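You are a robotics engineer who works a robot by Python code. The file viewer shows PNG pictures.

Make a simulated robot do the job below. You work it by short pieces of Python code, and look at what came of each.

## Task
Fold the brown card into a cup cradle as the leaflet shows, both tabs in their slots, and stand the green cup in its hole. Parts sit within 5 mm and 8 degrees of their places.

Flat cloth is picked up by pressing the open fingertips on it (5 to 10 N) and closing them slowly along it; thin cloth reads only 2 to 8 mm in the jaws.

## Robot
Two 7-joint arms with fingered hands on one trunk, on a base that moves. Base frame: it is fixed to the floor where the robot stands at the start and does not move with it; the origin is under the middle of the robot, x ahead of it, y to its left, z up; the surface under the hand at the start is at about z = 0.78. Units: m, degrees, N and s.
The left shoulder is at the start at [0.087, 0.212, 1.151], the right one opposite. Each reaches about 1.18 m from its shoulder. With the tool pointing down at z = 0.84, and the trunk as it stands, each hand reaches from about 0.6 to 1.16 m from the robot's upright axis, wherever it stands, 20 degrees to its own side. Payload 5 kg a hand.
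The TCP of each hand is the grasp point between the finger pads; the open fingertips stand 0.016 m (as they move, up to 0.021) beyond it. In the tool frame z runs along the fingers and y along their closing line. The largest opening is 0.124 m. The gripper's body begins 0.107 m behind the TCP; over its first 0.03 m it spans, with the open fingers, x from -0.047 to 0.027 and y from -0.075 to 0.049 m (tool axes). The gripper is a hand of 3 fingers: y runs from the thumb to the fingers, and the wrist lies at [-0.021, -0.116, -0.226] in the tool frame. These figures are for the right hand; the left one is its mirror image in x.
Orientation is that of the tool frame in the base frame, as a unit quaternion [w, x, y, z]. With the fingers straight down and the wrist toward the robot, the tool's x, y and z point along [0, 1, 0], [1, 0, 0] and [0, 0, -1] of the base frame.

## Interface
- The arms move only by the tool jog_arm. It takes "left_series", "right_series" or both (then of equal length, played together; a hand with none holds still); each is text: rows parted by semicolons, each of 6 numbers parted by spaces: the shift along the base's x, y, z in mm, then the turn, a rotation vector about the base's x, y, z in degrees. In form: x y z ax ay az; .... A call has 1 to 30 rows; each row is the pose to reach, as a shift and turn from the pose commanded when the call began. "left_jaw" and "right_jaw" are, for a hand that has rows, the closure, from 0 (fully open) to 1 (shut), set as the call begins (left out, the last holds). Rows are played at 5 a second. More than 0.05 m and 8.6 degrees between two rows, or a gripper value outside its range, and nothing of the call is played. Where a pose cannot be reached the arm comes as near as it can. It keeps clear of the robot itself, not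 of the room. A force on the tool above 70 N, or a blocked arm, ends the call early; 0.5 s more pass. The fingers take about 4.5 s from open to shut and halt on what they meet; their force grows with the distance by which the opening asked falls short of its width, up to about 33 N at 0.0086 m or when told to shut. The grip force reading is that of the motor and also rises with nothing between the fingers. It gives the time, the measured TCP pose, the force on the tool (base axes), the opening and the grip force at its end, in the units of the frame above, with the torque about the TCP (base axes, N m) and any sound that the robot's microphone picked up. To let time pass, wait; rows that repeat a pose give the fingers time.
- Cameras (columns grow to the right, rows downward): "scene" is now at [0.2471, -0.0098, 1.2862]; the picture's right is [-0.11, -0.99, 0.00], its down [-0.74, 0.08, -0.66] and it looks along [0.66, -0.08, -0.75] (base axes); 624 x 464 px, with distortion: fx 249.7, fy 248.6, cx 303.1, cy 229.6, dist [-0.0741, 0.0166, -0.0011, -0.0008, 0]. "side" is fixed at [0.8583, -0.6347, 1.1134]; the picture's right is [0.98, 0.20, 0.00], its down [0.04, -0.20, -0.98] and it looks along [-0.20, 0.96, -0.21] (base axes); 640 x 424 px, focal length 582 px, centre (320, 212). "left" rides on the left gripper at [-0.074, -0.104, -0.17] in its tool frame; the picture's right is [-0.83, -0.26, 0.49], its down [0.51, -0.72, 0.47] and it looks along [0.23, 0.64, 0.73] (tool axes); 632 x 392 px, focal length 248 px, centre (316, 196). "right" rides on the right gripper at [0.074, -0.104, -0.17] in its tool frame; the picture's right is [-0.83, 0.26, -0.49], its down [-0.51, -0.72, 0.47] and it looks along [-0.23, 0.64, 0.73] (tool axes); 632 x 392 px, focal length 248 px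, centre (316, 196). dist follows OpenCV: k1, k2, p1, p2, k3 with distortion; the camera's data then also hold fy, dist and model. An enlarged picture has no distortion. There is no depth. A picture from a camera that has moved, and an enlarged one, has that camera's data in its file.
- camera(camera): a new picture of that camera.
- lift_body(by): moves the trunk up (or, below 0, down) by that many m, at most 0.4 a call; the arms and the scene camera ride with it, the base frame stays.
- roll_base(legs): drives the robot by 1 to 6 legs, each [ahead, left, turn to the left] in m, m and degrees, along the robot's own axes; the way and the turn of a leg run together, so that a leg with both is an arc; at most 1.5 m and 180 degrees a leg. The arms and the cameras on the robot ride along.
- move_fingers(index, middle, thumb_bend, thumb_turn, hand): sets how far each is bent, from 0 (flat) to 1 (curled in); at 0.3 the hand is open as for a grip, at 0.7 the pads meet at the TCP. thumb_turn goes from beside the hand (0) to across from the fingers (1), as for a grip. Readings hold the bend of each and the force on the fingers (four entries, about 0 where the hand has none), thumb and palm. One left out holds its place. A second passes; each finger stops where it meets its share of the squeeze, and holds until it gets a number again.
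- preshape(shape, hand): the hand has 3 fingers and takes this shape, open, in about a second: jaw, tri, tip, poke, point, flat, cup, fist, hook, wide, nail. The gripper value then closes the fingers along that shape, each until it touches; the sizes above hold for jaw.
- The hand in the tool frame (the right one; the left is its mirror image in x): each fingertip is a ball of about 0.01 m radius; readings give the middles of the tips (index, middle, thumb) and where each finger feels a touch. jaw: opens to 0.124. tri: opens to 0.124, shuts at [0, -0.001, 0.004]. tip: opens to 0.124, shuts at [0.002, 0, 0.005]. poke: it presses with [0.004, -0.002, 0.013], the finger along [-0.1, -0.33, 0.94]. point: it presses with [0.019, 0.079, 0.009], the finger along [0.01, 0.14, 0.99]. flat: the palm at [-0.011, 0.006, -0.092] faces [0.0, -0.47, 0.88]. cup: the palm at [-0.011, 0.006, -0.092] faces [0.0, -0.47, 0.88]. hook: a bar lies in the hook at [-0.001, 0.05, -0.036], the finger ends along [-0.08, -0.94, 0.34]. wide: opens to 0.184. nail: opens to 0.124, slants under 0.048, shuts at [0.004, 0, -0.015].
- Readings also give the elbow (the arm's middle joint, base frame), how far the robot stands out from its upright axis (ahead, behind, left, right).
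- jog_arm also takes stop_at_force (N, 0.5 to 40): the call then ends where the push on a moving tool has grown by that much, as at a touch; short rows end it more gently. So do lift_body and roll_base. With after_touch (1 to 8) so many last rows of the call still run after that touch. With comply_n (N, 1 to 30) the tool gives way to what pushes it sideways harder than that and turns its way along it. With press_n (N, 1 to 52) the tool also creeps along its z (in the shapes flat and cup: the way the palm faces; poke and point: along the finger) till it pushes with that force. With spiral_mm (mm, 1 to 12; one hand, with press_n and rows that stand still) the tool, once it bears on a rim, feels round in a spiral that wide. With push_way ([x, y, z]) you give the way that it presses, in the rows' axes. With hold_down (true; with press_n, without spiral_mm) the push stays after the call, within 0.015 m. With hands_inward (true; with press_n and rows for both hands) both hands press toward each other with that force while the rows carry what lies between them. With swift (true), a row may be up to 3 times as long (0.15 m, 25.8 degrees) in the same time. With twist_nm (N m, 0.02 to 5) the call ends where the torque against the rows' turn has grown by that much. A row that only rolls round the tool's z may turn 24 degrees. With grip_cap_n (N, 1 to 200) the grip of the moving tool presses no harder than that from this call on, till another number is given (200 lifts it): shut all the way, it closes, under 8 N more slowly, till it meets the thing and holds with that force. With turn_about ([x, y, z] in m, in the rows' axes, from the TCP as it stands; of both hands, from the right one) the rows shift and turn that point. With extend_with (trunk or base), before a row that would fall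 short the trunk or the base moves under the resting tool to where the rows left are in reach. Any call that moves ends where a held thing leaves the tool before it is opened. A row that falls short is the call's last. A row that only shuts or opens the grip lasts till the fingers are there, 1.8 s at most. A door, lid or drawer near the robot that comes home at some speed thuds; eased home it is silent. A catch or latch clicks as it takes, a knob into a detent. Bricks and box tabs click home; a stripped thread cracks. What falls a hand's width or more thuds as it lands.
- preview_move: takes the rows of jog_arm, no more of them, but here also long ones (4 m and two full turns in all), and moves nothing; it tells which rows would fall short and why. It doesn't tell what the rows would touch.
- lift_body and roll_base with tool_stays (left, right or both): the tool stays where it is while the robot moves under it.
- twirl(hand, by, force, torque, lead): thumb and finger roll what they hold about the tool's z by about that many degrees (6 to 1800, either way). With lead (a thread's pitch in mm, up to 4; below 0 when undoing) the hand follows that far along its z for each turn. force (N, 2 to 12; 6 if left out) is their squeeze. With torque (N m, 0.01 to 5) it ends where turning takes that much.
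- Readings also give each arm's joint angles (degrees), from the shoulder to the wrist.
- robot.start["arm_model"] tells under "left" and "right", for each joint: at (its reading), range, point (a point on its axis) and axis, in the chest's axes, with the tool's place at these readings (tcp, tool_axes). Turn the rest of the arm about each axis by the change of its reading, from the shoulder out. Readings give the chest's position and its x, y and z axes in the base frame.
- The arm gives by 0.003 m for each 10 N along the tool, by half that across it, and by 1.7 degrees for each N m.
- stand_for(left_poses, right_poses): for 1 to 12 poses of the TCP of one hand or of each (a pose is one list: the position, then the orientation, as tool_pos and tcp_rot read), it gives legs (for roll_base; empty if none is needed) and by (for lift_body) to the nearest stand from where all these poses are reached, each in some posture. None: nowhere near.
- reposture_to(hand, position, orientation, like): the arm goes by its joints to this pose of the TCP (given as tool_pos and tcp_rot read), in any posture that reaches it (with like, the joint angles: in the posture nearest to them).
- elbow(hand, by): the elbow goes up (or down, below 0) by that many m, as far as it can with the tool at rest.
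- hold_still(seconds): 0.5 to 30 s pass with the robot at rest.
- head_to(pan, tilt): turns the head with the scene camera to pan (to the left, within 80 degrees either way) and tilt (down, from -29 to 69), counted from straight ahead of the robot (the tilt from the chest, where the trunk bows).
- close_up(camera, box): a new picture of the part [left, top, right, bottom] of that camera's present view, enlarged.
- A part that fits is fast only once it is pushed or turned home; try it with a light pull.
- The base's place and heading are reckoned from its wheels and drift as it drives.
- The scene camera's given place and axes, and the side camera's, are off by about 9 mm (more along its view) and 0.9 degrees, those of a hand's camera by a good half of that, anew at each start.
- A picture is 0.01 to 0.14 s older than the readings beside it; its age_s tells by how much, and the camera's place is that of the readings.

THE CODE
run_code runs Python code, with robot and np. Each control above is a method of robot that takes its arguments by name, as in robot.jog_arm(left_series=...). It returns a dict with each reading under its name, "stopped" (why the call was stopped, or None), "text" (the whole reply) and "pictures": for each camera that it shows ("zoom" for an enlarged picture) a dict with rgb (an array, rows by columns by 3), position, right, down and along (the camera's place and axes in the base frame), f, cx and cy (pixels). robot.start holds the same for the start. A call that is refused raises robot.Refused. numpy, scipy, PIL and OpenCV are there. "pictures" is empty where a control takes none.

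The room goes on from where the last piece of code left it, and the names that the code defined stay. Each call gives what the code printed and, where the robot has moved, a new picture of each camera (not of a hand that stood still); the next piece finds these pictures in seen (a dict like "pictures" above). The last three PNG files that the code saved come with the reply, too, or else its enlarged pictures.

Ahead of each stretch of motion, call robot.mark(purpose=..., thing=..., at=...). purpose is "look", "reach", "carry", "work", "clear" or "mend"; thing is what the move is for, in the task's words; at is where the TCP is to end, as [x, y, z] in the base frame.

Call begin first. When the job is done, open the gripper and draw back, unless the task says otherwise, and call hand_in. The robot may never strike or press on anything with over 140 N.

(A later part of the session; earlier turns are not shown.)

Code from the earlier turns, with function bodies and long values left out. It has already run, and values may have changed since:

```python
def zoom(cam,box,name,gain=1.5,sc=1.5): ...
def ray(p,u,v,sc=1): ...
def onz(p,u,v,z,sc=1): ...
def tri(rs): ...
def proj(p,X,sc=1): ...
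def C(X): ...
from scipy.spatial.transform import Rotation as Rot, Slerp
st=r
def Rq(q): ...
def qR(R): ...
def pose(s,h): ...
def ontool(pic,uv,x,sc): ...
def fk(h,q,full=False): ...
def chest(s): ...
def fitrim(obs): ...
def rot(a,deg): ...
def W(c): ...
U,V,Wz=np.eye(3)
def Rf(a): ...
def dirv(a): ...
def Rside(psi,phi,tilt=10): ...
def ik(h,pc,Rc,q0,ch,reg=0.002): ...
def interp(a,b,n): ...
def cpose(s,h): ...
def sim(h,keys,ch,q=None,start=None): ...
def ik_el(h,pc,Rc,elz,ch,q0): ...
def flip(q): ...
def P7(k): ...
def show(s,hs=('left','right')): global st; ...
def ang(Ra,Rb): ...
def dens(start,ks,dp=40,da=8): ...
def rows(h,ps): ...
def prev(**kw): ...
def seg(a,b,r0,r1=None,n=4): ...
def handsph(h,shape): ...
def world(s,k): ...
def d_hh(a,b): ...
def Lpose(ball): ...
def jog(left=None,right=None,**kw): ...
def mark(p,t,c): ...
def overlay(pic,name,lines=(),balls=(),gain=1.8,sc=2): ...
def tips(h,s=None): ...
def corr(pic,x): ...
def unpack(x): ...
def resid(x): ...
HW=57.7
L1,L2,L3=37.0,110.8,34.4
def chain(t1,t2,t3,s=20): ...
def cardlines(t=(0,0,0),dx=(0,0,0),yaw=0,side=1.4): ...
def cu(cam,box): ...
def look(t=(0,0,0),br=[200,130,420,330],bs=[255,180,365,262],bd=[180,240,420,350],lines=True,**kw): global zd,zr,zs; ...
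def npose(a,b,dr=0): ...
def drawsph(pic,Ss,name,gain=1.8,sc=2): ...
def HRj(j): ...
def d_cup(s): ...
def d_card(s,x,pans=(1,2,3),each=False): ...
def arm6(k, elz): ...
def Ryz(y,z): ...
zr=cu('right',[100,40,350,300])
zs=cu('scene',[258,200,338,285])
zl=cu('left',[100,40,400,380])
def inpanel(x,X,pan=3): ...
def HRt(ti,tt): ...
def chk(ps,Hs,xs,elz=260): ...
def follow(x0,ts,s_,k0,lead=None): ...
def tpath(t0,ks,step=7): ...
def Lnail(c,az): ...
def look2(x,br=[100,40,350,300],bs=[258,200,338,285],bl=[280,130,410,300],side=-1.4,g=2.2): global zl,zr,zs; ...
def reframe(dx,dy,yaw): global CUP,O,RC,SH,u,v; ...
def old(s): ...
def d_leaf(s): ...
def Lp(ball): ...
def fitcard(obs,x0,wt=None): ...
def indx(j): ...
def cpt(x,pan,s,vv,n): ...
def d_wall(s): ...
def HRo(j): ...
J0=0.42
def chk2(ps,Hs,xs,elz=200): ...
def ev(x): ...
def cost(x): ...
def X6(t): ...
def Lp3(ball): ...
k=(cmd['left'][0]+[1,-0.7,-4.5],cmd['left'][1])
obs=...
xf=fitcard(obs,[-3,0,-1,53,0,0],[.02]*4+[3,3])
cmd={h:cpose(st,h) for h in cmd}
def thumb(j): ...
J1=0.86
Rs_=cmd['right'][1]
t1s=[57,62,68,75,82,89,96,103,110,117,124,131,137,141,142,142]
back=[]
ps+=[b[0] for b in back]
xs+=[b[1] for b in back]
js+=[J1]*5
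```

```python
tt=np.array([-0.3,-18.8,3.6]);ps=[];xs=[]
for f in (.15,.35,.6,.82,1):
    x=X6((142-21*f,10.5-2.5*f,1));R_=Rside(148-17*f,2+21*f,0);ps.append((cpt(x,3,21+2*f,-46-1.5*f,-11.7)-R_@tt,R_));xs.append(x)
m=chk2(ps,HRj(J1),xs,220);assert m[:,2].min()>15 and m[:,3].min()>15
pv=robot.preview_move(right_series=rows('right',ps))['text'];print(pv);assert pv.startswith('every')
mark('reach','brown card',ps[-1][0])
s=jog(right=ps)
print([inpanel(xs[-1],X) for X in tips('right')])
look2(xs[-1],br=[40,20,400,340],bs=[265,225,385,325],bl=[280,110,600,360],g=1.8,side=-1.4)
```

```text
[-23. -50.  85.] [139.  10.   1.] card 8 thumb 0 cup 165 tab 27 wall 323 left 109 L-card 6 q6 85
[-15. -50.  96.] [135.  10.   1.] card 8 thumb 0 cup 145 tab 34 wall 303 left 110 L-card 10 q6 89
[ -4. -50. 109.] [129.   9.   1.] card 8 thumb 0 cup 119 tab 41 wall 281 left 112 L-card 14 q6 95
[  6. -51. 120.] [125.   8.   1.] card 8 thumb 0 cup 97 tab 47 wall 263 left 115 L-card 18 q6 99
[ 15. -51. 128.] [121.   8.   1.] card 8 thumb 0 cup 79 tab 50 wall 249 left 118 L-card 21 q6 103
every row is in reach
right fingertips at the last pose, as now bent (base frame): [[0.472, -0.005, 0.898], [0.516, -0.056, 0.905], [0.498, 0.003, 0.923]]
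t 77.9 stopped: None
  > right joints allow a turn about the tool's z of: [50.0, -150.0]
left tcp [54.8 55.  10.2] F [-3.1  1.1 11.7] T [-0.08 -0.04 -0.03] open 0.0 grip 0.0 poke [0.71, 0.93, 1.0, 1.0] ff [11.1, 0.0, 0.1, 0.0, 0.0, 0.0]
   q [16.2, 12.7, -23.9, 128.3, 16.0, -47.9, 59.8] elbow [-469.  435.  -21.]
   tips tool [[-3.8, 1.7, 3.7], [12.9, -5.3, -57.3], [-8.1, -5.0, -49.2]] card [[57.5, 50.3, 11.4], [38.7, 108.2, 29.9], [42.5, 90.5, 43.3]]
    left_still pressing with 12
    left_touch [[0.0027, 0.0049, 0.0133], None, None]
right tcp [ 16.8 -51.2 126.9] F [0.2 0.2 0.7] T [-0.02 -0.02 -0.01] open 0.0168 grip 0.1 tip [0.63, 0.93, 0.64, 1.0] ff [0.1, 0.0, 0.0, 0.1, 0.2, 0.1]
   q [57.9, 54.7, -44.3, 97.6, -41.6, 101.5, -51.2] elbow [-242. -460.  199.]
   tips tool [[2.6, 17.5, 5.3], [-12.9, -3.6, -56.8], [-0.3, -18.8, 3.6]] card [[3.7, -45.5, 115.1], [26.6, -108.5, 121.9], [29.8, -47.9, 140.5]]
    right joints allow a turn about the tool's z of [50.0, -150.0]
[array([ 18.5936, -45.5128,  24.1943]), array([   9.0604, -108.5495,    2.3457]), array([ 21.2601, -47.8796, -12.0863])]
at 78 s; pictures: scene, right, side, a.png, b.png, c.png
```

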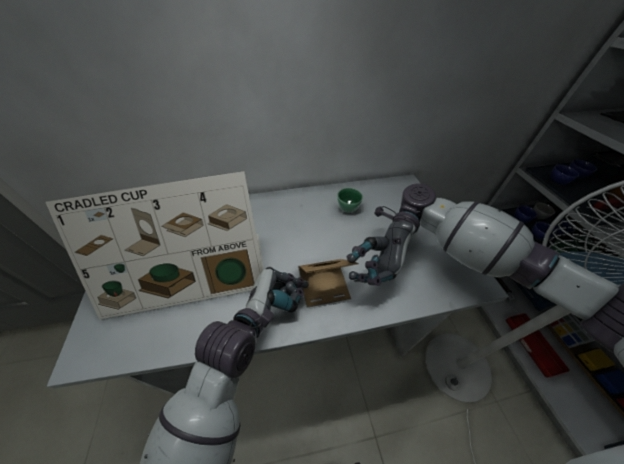

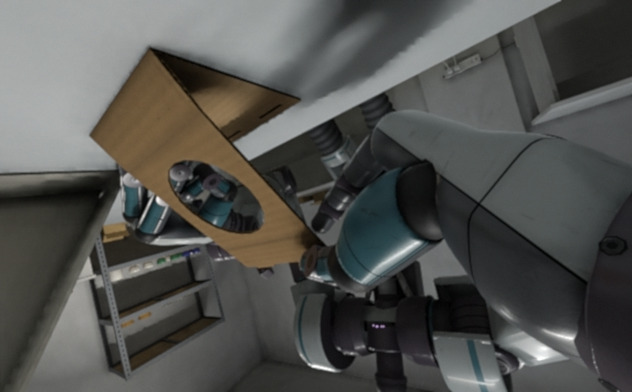

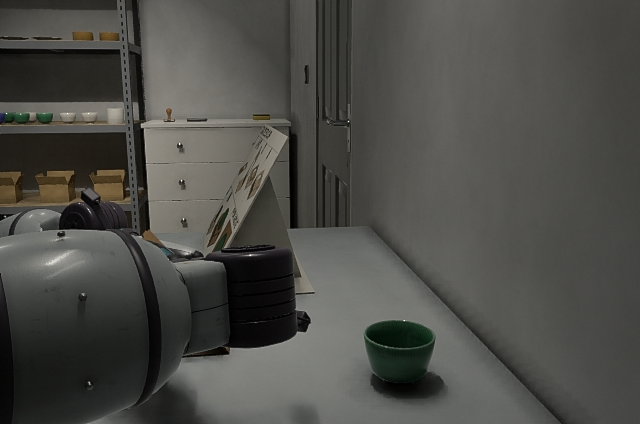

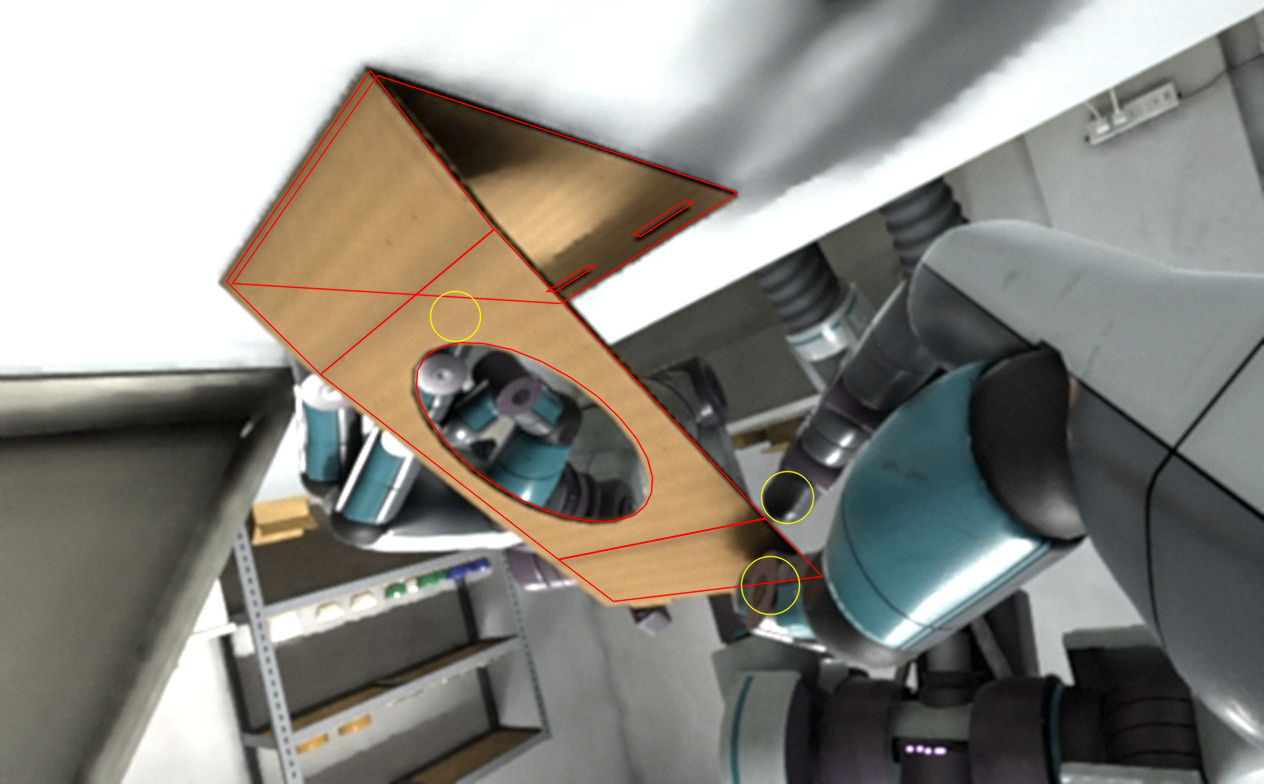

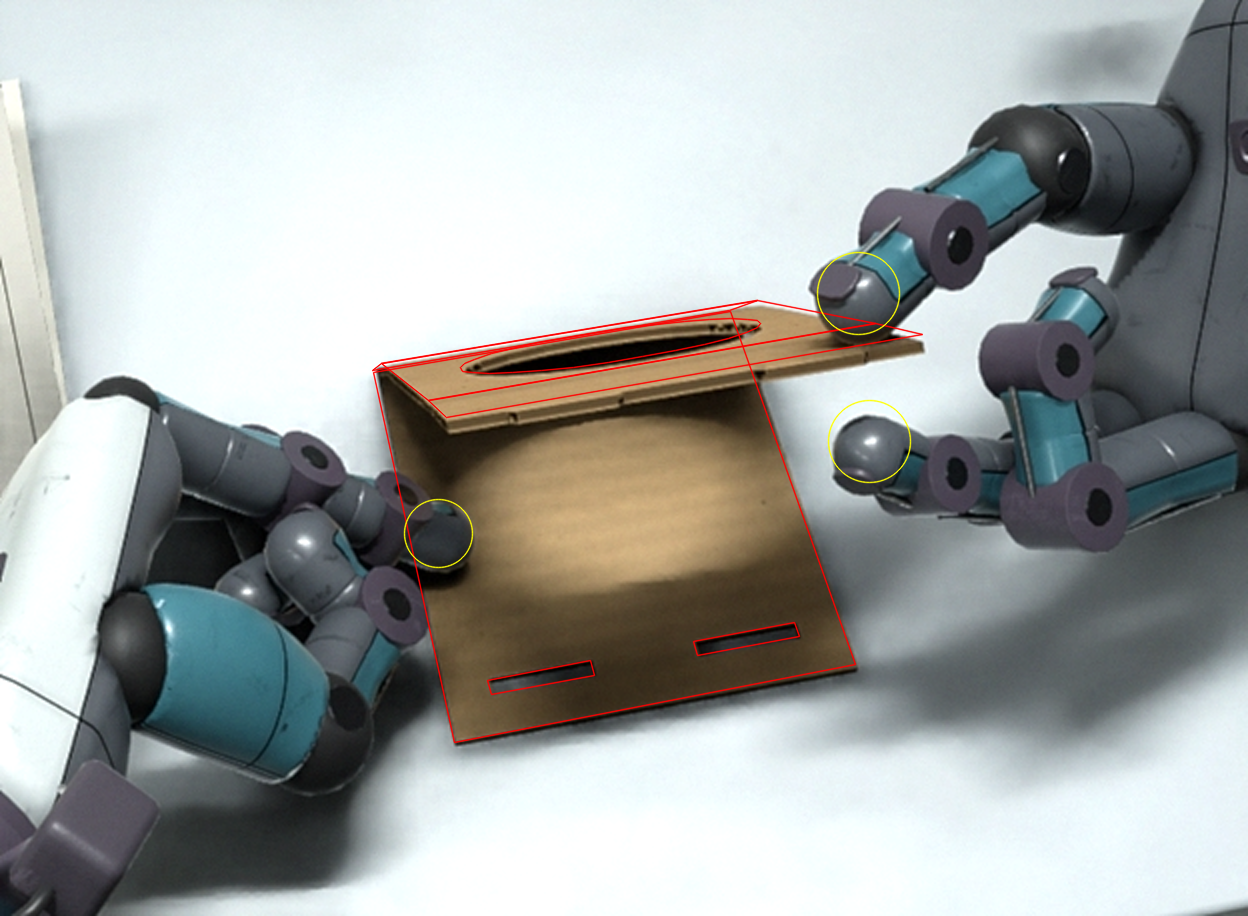

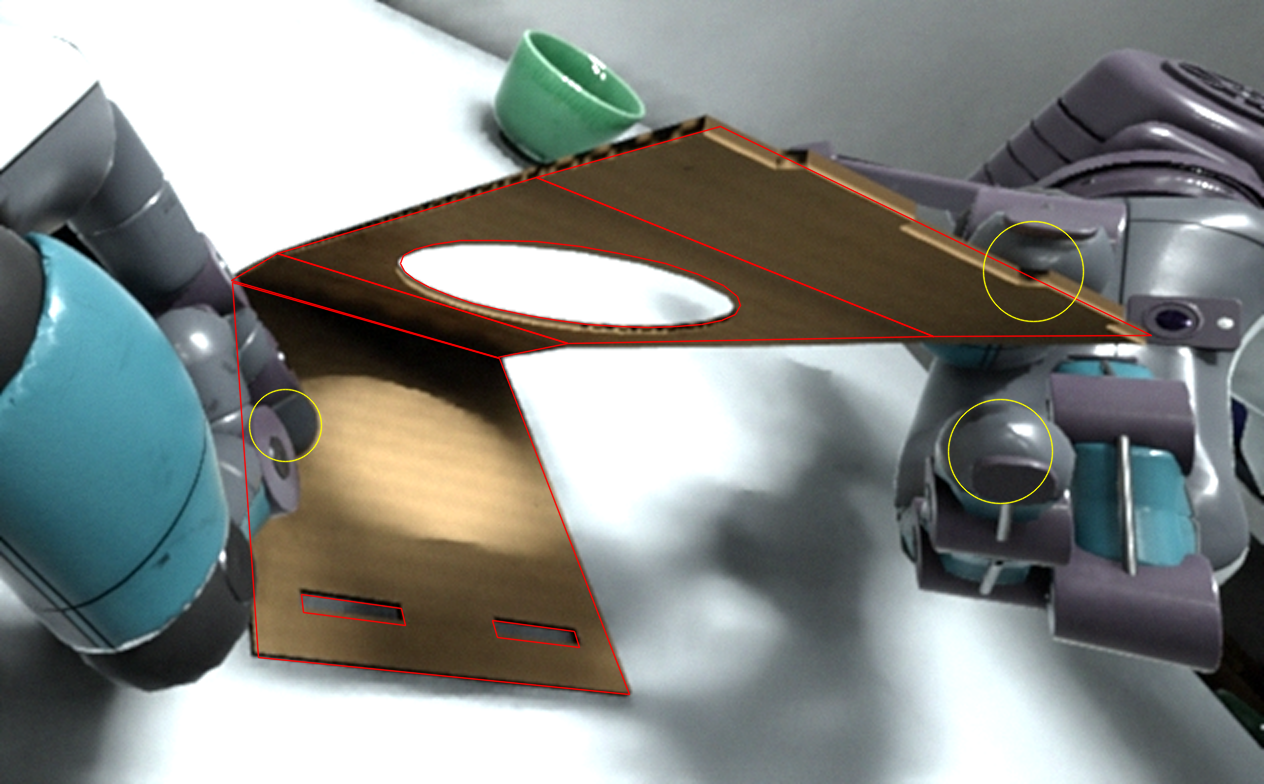

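```python
k=(cmd['right'][0]+1.8*dirv(130)-0.5*V,cmd['right'][1])
s=jog(right=[k]*4,right_jaw=1,grip_cap_n=20)
print([inpanel(xs[-1],X) for X in tips('right')])
look2(xs[-1],br=[40,20,400,340],bs=[265,225,385,325],bl=[280,110,600,360],g=1.8,side=-1.4)
```

```text
t 79.3 stopped: None
  > right joints allow a turn about the tool's z of: [60.0, -150.0]
left tcp [54.6 55.  10.3] F [-2.2 -2.3 10.1] T [-0.13 -0.05  0.01] open 0.0 grip 0.1 poke [0.71, 0.93, 1.0, 1.0] ff [10.7, 0.0, 0.1, 0.0, 0.0, 0.0]
   q [16.2, 12.7, -24.0, 128.2, 16.0, -47.9, 59.8] elbow [-469.  435.  -21.]
   tips tool [[-3.8, 1.7, 3.7], [12.9, -5.3, -57.3], [-8.1, -5.0, -49.2]] card [[57.3, 50.3, 11.5], [38.5, 108.2, 30.1], [42.3, 90.5, 43.5]]
    left_mean force [-2.59, -1.69, 11.31]
    left_still pressing with 12
    left_touch [[0.0027, 0.0047, 0.0125], None, None]
right tcp [ 14.2 -50.5 128.7] F [-1.2  2.6  2.5] T [-0.06  0.04  0.1 ] open 0.0003 grip 20.0 tip [0.7, 0.95, 0.69, 1.0] ff [17.3, 0.0, 0.0, 0.1, 17.4, 0.0]
   q [57.8, 54.9, -44.2, 97.9, -41.5, 101.4, -51.2] elbow [-247. -458.  204.]
   tips tool [[6.4, 7.5, 5.1], [-13.2, -5.9, -61.2], [0.8, -9.9, 2.8]] card [[11.0, -43.4, 120.8], [26.8, -111.9, 123.9], [21.4, -47.5, 135.4]]
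    right_mean force [0.11, -0.14, 0.52]
    right_touch [[0.0059, 0.0012, 0.0044], None, [0.0018, -0.0014, 0.0031]]
    right joints allow a turn about the tool's z of [60.0, -150.0]
[array([ 18.2737, -43.3572,  14.9791]), array([  10.5015, -111.9017,    0.8137]), array([ 22.8331, -47.5143,  -2.3801])]
at 79 s; pictures: scene, right, side, a.png, b.png, c.png
```

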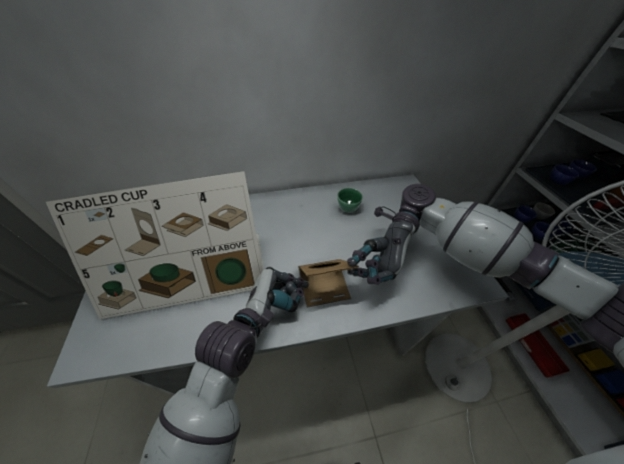

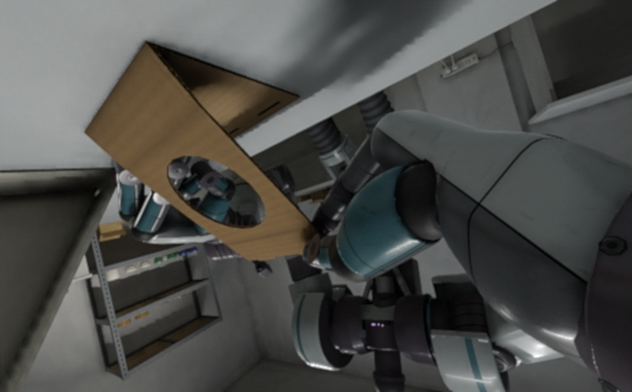

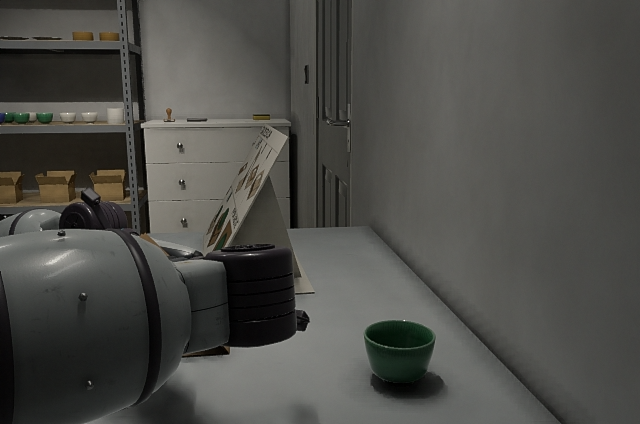

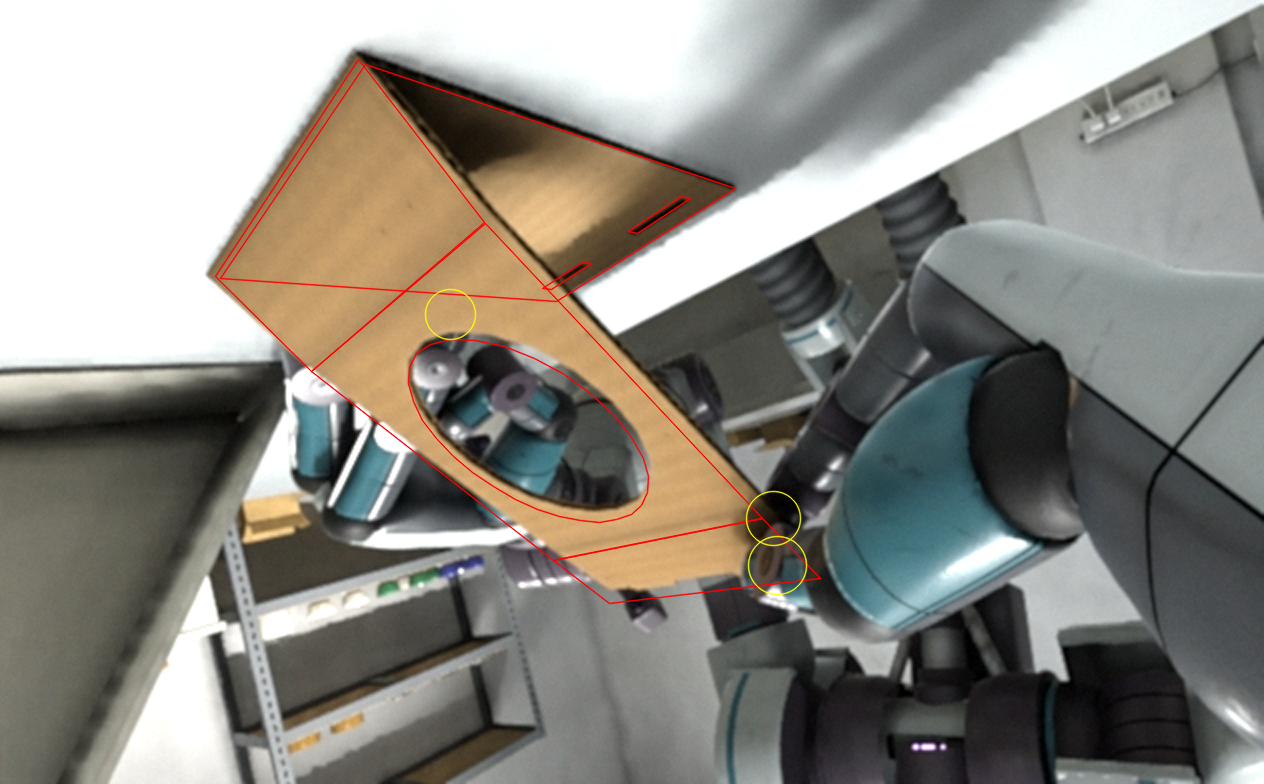

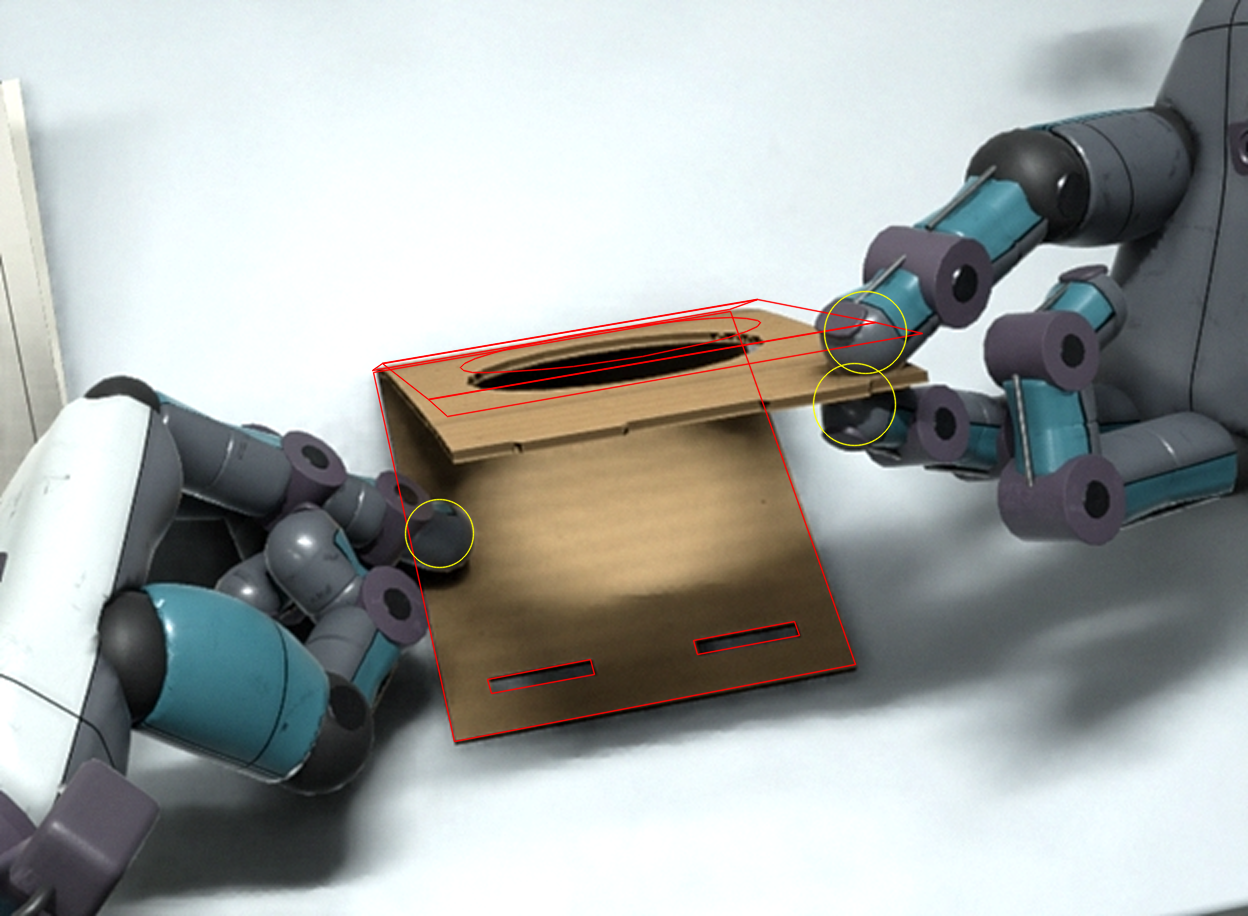

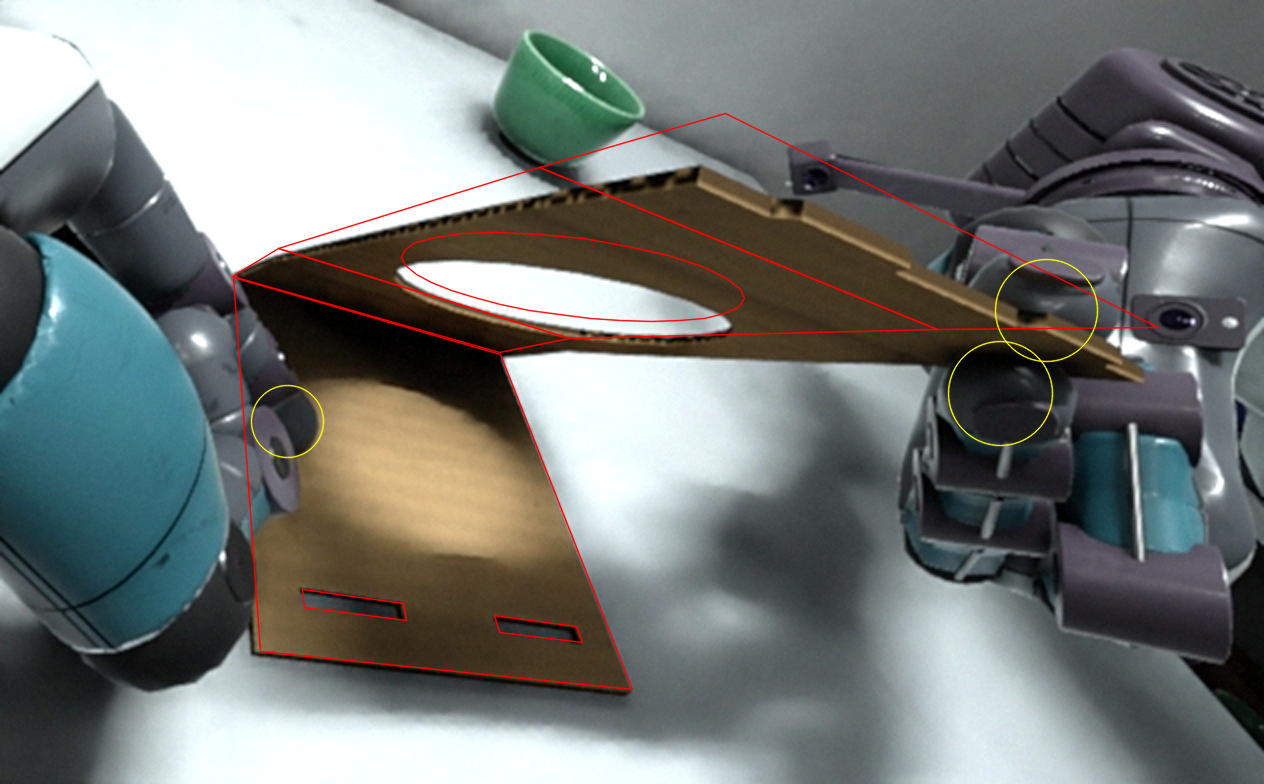

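```python
obs=[(zr,(733,189),(0,0,-HW,1.4)),(zr,(357,55),(1,0,-HW,0)),(zr,(207,273),(1,0,HW,-1.4)),(zr,(612,590),(3,L3,HW,-1.4)),(zr,(494,214),(2,0,-HW,-1.4)),(zr,(557,549),(3,0,HW,-1.4)),
(zs,(452,451),(3,L3,HW,-1.4)),(zs,(926,371),(3,L3,-HW,-1.4)),(zs,(857,666),(0,0,-HW,1.4)),(zs,(454,742),(0,0,HW,1.4)),(zs,(762,308),(2,0,-HW,-1.4)),
(zl,(253,652),(0,0,HW,1.4)),(zl,(630,691),(0,0,-HW,1.4)),(zl,(701,166),(3,L3,HW,-1.4)),(zl,(1143,381),(3,L3,-HW,1.4)),(zl,(565,351),(2,0,-HW,1.4))]
xf=fitcard(obs,[0,0,0,123,10,3],[.02]*4+[.1,.1])
print([inpanel(xf,X) for X in tips('right')])
T=np.array(st['right_fingertips'])*1000;pm=(T[0]+T[2])/2
def HRt(ti,tt):
    s=[]
    for x in (12,-15): s+=seg([x,38,-100],[x-5,-50,-150],16,26,6)
    s+=seg([-21,-70,-165],[-21,-120,-231],38,58,3)+[[74,-108,-178,26]]+seg([60,-104,-175],[0,-85,-175],12)
    s+=seg([-13,42,-96],[-14,41,-36],12)+seg([-14,41,-36],[-13,6,-36],12,11)
    ti=np.array(ti);tt=np.array(tt);dip=ti+[1,7,-18]
    s+=seg([14,42,-96],dip,13,10.5,7)+seg(dip,ti,10.5,8,3)
    c=np.array([0,-33,-112.]);m=tt+[0,-25,-62];ip=tt+[0,-9,-22]
    s+=seg(c,m,19,15)+seg(m,ip,14,12.5)+seg(ip,tt,11,10)
    return np.array(s)
Hs=HRt(T[0],T[2]);cmd['right']=cpose(st,'right');cmd['left']=cpose(st,'left')
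x0=np.r_[0,0,0,xf[3:]]
ts=tpath(x0[3:],[(122,18,10),(112,38,20),(98,56,34),(88,70,55),(84,80,80),(83,86,88),(88,90,88)])
ps,xs=follow(x0,ts,20.5,cmd['right']);chk(ps,Hs,xs,200)
```

```text
card [  0.81   0.77  -0.45 125.29   5.35   3.49] res [ 0.1  0.1  1.   0.3  1.   0.8  1.3 -1.1 -0.5  0.9  0.1  0.4 -0.9 -0.7 -0.3 -0.7 -1.4 -0.9 -1.  -1.4 -1.  -0.2  0.8 -1.5 -0.2 -1.1  1.4  0.   2.
  0.6  0.9  0.6]
[array([ 18.8601, -44.0422,   8.0665]), array([   9.7098, -112.459 ,   -5.8912]), array([ 22.1341, -48.1171,  -9.5994])]
[  9. -50. 123.] [124.  10.   6.] card [77.8  6.9 -1.7] thumb [120.6  -1.6] cup 87 tab 49/89 left 117 L-card 17 q6 104 tip [ -2.8 133.6]
[  4. -50. 118.] [123.  14.   8.] card [73.8  6.8 -1.7] thumb [115.8  -1.7] cup 95 tab 44/94 left 115 L-card 17 q6 102 tip [ -8.6 126.9]
[ -0. -50. 112.] [122.  18.  10.] card [69.7  6.8 -1.6] thumb [110.3  -1.7] cup 105 tab 40/98 left 112 L-card 16 q6 100 tip [-13.9 119.9]
[ -4. -50. 106.] [119.  25.  13.] card [65.5  6.7 -1.6] thumb [104.5  -1.8] cup 118 tab 36/104 left 110 L-card 16 q6 97 tip [-18. 112.]
[ -6. -50.  99.] [115.  31.  17.] card [58.5  6.7 -1.5] thumb [98.2 -1.9] cup 132 tab 33/108 left 107 L-card 16 q6 95 tip [-21.2 103.7]
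[ -8. -50.  92.] [112.  38.  20.] card [50.7  6.7 -1.4] thumb [91.5 -2. ] cup 147 tab 30/111 left 105 L-card 16 q6 92 tip [-23.6  94.8]
[ -7. -50.  88.] [107.  44.  25.] card [46.1  6.7 -1.3] thumb [88.  -2.1] cup 161 tab 31/115 left 103 L-card 17 q6 89 tip [-22.6  89.7]
[ -5. -50.  84.] [103.  50.  29.] card [42.   6.8 -1.2] thumb [84.2 -2.2] cup 175 tab 32/119 left 102 L-card 18 q6 86 tip [-20.9  84.3]
[ -3. -50.  80.] [98. 56. 34.] card [38.8  6.8 -1.1] thumb [80.  -2.3] cup 188 tab 31/121 left 100 L-card 19 q6 83 tip [-18.8  78.6]
[ -1. -50.  76.] [96. 60. 39.] card [36.4  6.8 -0.9] thumb [75.9 -2.4] cup 204 tab 28/122 left 99 L-card 19 q6 79 tip [-17.2  73. ]
[  0. -50.  72.] [93. 63. 44.] card [34.4  6.6 -0.8] thumb [71.6 -2.5] cup 206 tab 25/122 left 98 L-card 19 q6 75 tip [-15.2  67.5]
[  2. -50.  68.] [90. 66. 50.] card [32.8  6.2 -0.7] thumb [67.3 -2.7] cup 202 tab 23/121 left 97 L-card 17 q6 71 tip [-12.7  62.1]
[  4. -50.  65.] [88. 70. 55.] card [31.6  5.7 -0.6] thumb [62.9 -2.8] cup 199 tab 21/119 left 96 L-card 14 q6 67 tip [-9.8 56.7]
[  6. -50.  61.] [87. 72. 60.] card [30.6  5.  -0.5] thumb [58.2 -2.9] cup 198 tab 19/116 left 95 L-card 12 q6 62 tip [-7.8 51.3]
[  7. -50.  57.] [86. 74. 65.] card [29.9  4.3 -0.3] thumb [53.6 -3. ] cup 197 tab 18/111 left 94 L-card 10 q6 57 tip [-5.3 46.1]
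[  9. -50.  53.] [86. 76. 70.] card [29.5  3.4 -0.2] thumb [49.  -3.1] cup 196 tab 18/106 left 92 L-card 8 q6 52 tip [-2.5 41.2]
[ 11. -50.  49.] [85. 78. 75.] card [29.5  2.4 -0.1] thumb [44.6 -3.2] cup 196 tab 18/99 left 90 L-card 7 q6 47 tip [ 0.6 36.6]
[ 13. -50.  46.] [84. 80. 80.] card [29.8  1.2 -0. ] thumb [40.3 -3.3] cup 196 tab 18/92 left 89 L-card 6 q6 42 tip [ 4.  32.3]
[ 14. -50.  40.] [84. 83. 84.] card [28.9  0.3  0.1] thumb [33.7 -3.4] cup 198 tab 17/81 left 87 L-card 4 q6 36 tip [ 7. 26.]
[ 16. -50.  35.] [83. 86. 88.] card [28.3 -0.7  0.2] thumb [27.3 -3.5] cup 200 tab 16/70 left 85 L-card 3 q6 30 tip [10.3 20. ]
[ 15. -50.  26.] [86. 88. 88.] card [20.5 -0.7  0.2] thumb [17.9 -3.6] cup 204 tab 10/58 left 84 L-card 1 q6 26 tip [10.3 11. ]
[ 14. -50.  18.] [88. 90. 88.] card [12.5 -0.6  0.3] thumb [ 8.4 -3.6] cup 208 tab 5/46 left 83 L-card 0 q6 22 tip [10.9  2.1]
at 79 s; pictures: none, as the robot has not moved
```

```python
x0=np.array([0,0,0,124,7.5,3])
ts=tpath(x0[3:],[(126,15,7),(121,28,12),(110,44,18),(98,58,28),(90,68,40)])
ps,xs=follow(x0,ts,20.5,cmd['right']);chk(ps,Hs,xs,200)
assert min((world(Hs,k)[:,2]-Hs[:,3]).min() for k in ps)>14
pv=robot.preview_move(right_series=rows('right',ps))['text'];print(pv);assert pv.startswith('every')
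mark('work','brown card',ps[-1][0])
s=jog(right=ps)
look2(xs[-1],br=[40,20,400,340],bs=[265,235,385,335],bl=[280,150,560,392],g=1.8,side=-1.4)
```

```text
[  5. -50. 120.] [125.  11.   5.] card [75.1  6.2 -2.7] thumb [117.4  -0.7] cup 90 tab 45/89 left 116 L-card 16 q6 103 tip [ -7.4 128.9]
[ -3. -50. 110.] [126.  15.   7.] card [67.9  6.1 -2.6] thumb [108.6  -0.7] cup 102 tab 37/93 left 112 L-card 14 q6 100 tip [-16.6 118.1]
[ -7. -50. 103.] [124.  22.  10.] card [62.6  6.  -2.5] thumb [101.7  -0.8] cup 114 tab 32/98 left 110 L-card 14 q6 98 tip [-21.9 109.1]
[-11. -50.  95.] [121.  28.  12.] card [57.4  5.9 -2.4] thumb [94.3 -1. ] cup 127 tab 27/101 left 107 L-card 13 q6 95 tip [-26.4  99.6]
[-11. -50.  92.] [117.  33.  14.] card [53.7  5.9 -2.3] thumb [91.6 -1. ] cup 134 tab 27/104 left 106 L-card 14 q6 94 tip [-26.7  95.6]
[-10. -50.  89.] [114.  39.  16.] card [49.7  5.9 -2.2] thumb [88.5 -1.1] cup 141 tab 26/107 left 105 L-card 14 q6 92 tip [-26.6  91.5]
[-10. -50.  85.] [110.  44.  18.] card [45.6  5.9 -2.1] thumb [85.3 -1.2] cup 149 tab 25/109 left 103 L-card 15 q6 90 tip [-26.3  87.1]
[ -7. -50.  82.] [104.  51.  23.] card [41.2  5.9 -2. ] thumb [82.3 -1.4] cup 162 tab 26/113 left 102 L-card 16 q6 88 tip [-23.7  82.6]
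[ -4. -50.  79.] [98. 58. 28.] card [37.7  6.  -1.8] thumb [78.8 -1.5] cup 175 tab 28/116 left 100 L-card 18 q6 85 tip [-20.7  77.7]
[ -2. -50.  75.] [94. 63. 34.] card [34.9  6.1 -1.6] thumb [74.5 -1.8] cup 192 tab 26/119 left 99 L-card 18 q6 81 tip [-18.3  71.7]
[  1. -50.  70.] [90. 68. 40.] card [32.6  6.  -1.3] thumb [69.8 -2. ] cup 206 tab 22/120 left 97 L-card 18 q6 77 tip [-15.3  65.5]
every row is in reach
right fingertips at the last pose, as now bent (base frame): [[0.476, -0.003, 0.847], [0.505, -0.065, 0.861], [0.47, -0.009, 0.863]]
t 82.1 stopped: None
  > right joints allow a turn about the tool's z of: [310.0, -70.0]
left tcp [56.2 55.1 10.5] F [4.3 2.3 8.9] T [-0.08 -0.11  0.06] open 0.0 grip 0.0 poke [0.7, 0.93, 1.0, 1.0] ff [9.4, 0.0, 0.0, 0.1, 0.0, 0.0]
   q [16.2, 12.7, -23.9, 128.1, 15.8, -47.7, 59.7] elbow [-469.  435.  -21.]
   tips tool [[-3.8, 1.7, 3.7], [12.9, -5.3, -57.3], [-8.1, -5.0, -49.2]] card [[58.9, 50.3, 11.7], [40.0, 108.2, 30.3], [43.8, 90.5, 43.7]]
    left_still pressing with 12
    left_touch [[0.0033, 0.0051, 0.0126], None, None]
right tcp [  1.3 -52.9  70.9] F [-5.  -3.3  2.4] T [-0.05 -0.02  0.08] open 0.0001 grip 20.0 tip [0.7, 1.0, 0.69, 1.0] ff [16.1, 0.1, 0.0, 0.1, 20.4, 0.2]
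   q [43.5, 65.6, -34.1, 116.6, -72.3, 68.7, -93.2] elbow [-330. -511.  246.]
   tips tool [[3.9, 5.9, 5.6], [-12.9, -3.2, -71.0], [-1.3, -11.0, 3.3]] card [[4.2, -46.2, 65.5], [16.1, -123.2, 78.5], [-3.9, -50.3, 80.9]]
    right_touch [[0.0023, -0.0001, 0.005], None, [0.0013, -0.0024, 0.0025]]
    right joints allow a turn about the tool's z of [310.0, -70.0]
at 82 s; pictures: scene, right, side, a.png, b.png, c.png
```

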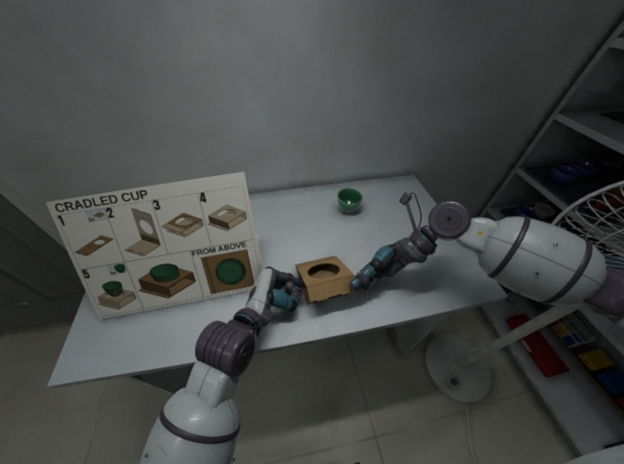

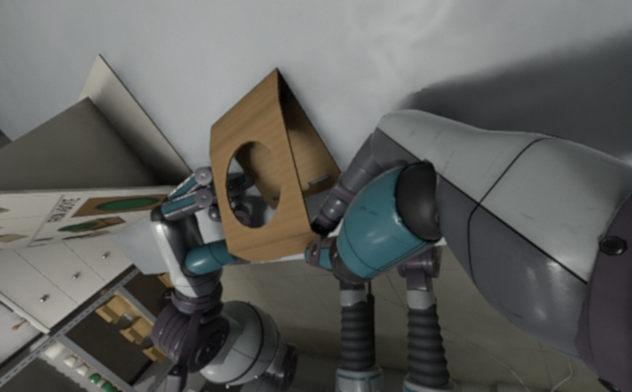

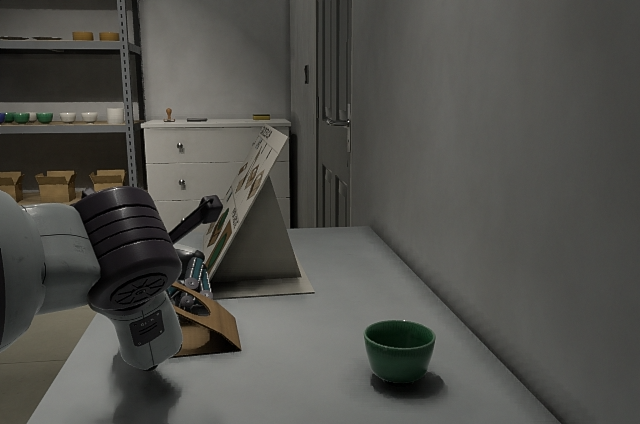

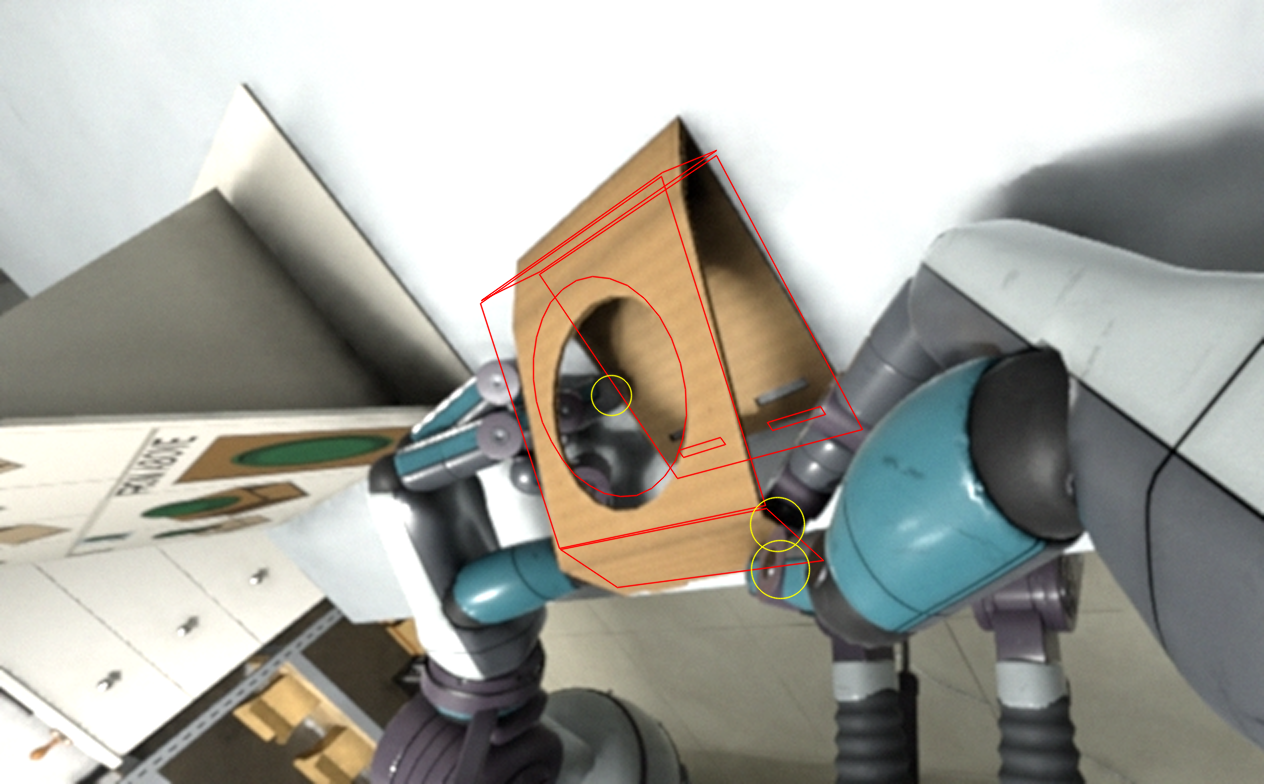

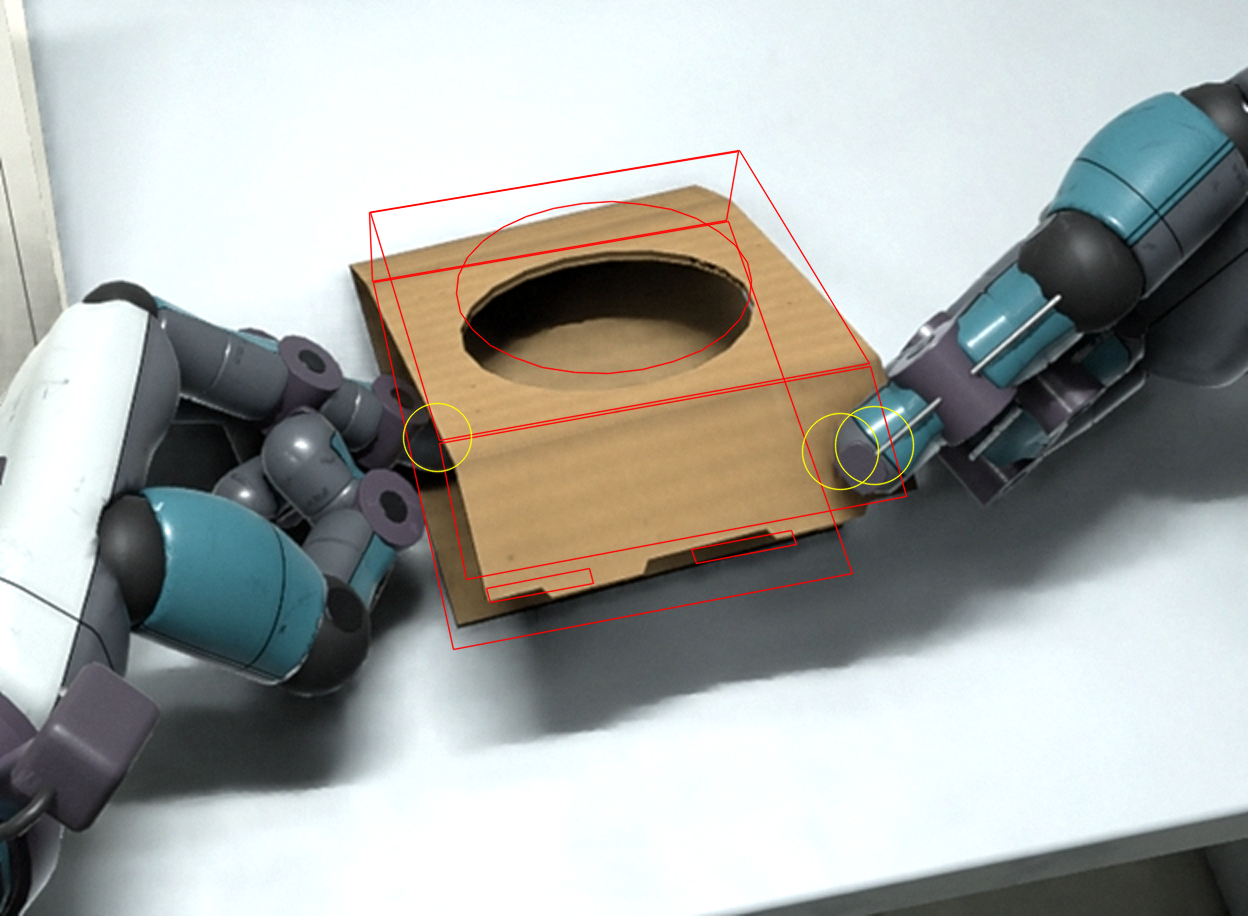

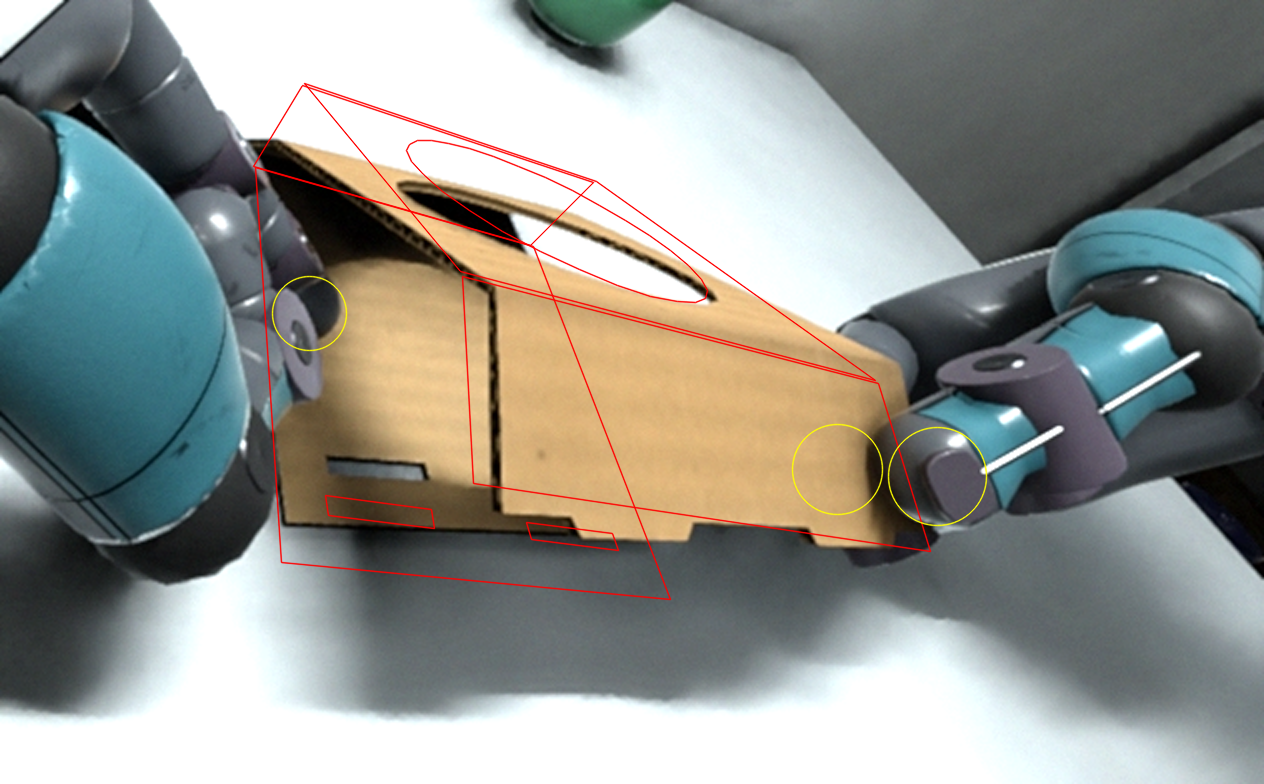

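```python
zd=cu('side',[140,270,280,370]);overlay(zd,'a.png',[],[],2.5)
zr2=cu('right',[200,55,360,220]);overlay(zr2,'b.png',[],[],2.2)
obs=[(zr,(680,117),(1,0,-HW,0)),(zr,(518,262),(1,0,HW,-1.4)),(zr,(513,328),(2,0,HW,-1.4)),(zr,(682,195),(2,0,-HW,-1.4)),(zr,(557,566),(3,0,HW,-1.4)),(zr,(621,592),(3,L3,HW,-1.4)),(zr,(757,503),(3,0,-HW,-1.4)),
(zs,(349,265),(1,0,HW,-1.4)),(zs,(695,184),(1,0,-HW,-1.4)),(zs,(459,626),(0,0,HW,1.4)),(zs,(486,603),(3,L3,HW,-1.4)),(zs,(454,463),(3,0,HW,-1.4)),(zs,(880,358),(3,0,-HW,-1.4)),
(zl,(285,522),(0,0,HW,1.4)),(zl,(502,512),(3,L3,HW,-1.4)),(zl,(496,286),(3,0,HW,-1.4)),(zl,(897,362),(3,0,-HW,-1.4)),(zl,(277,140),(2,0,HW,-1.4))]
xf=fitcard(obs,[10,0,4,135,20,45])
print([inpanel(xf,X) for X in tips('right')],inpanel(xf,tips('left')[0],0))
```

```text
card [ 13.51  -1.63   3.99 132.09  16.64  60.15] res [-0.1  0.3  0.5 -0.9 -0.5  0.2 -1.5  0.8  2.6  2.6  3.1  1.   1.   4.9 -1.1 -1.8 -1.4 -1.2 -1.8 -2.7 -0.5 -2.3 -0.6 -1.9 -0.7 -2.   0.  -0.8 -0.1
  0.7  0.9  0.8  1.7  1.3  0.5 -1.5]
[array([ 22.672 , -43.8135,   8.135 ]), array([  10.6536, -121.411 ,   -0.0378]), array([ 22.5374, -47.3297,  -9.3452])] [48.9236 48.682  13.1167]
at 82 s; pictures: a.png, b.png
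```

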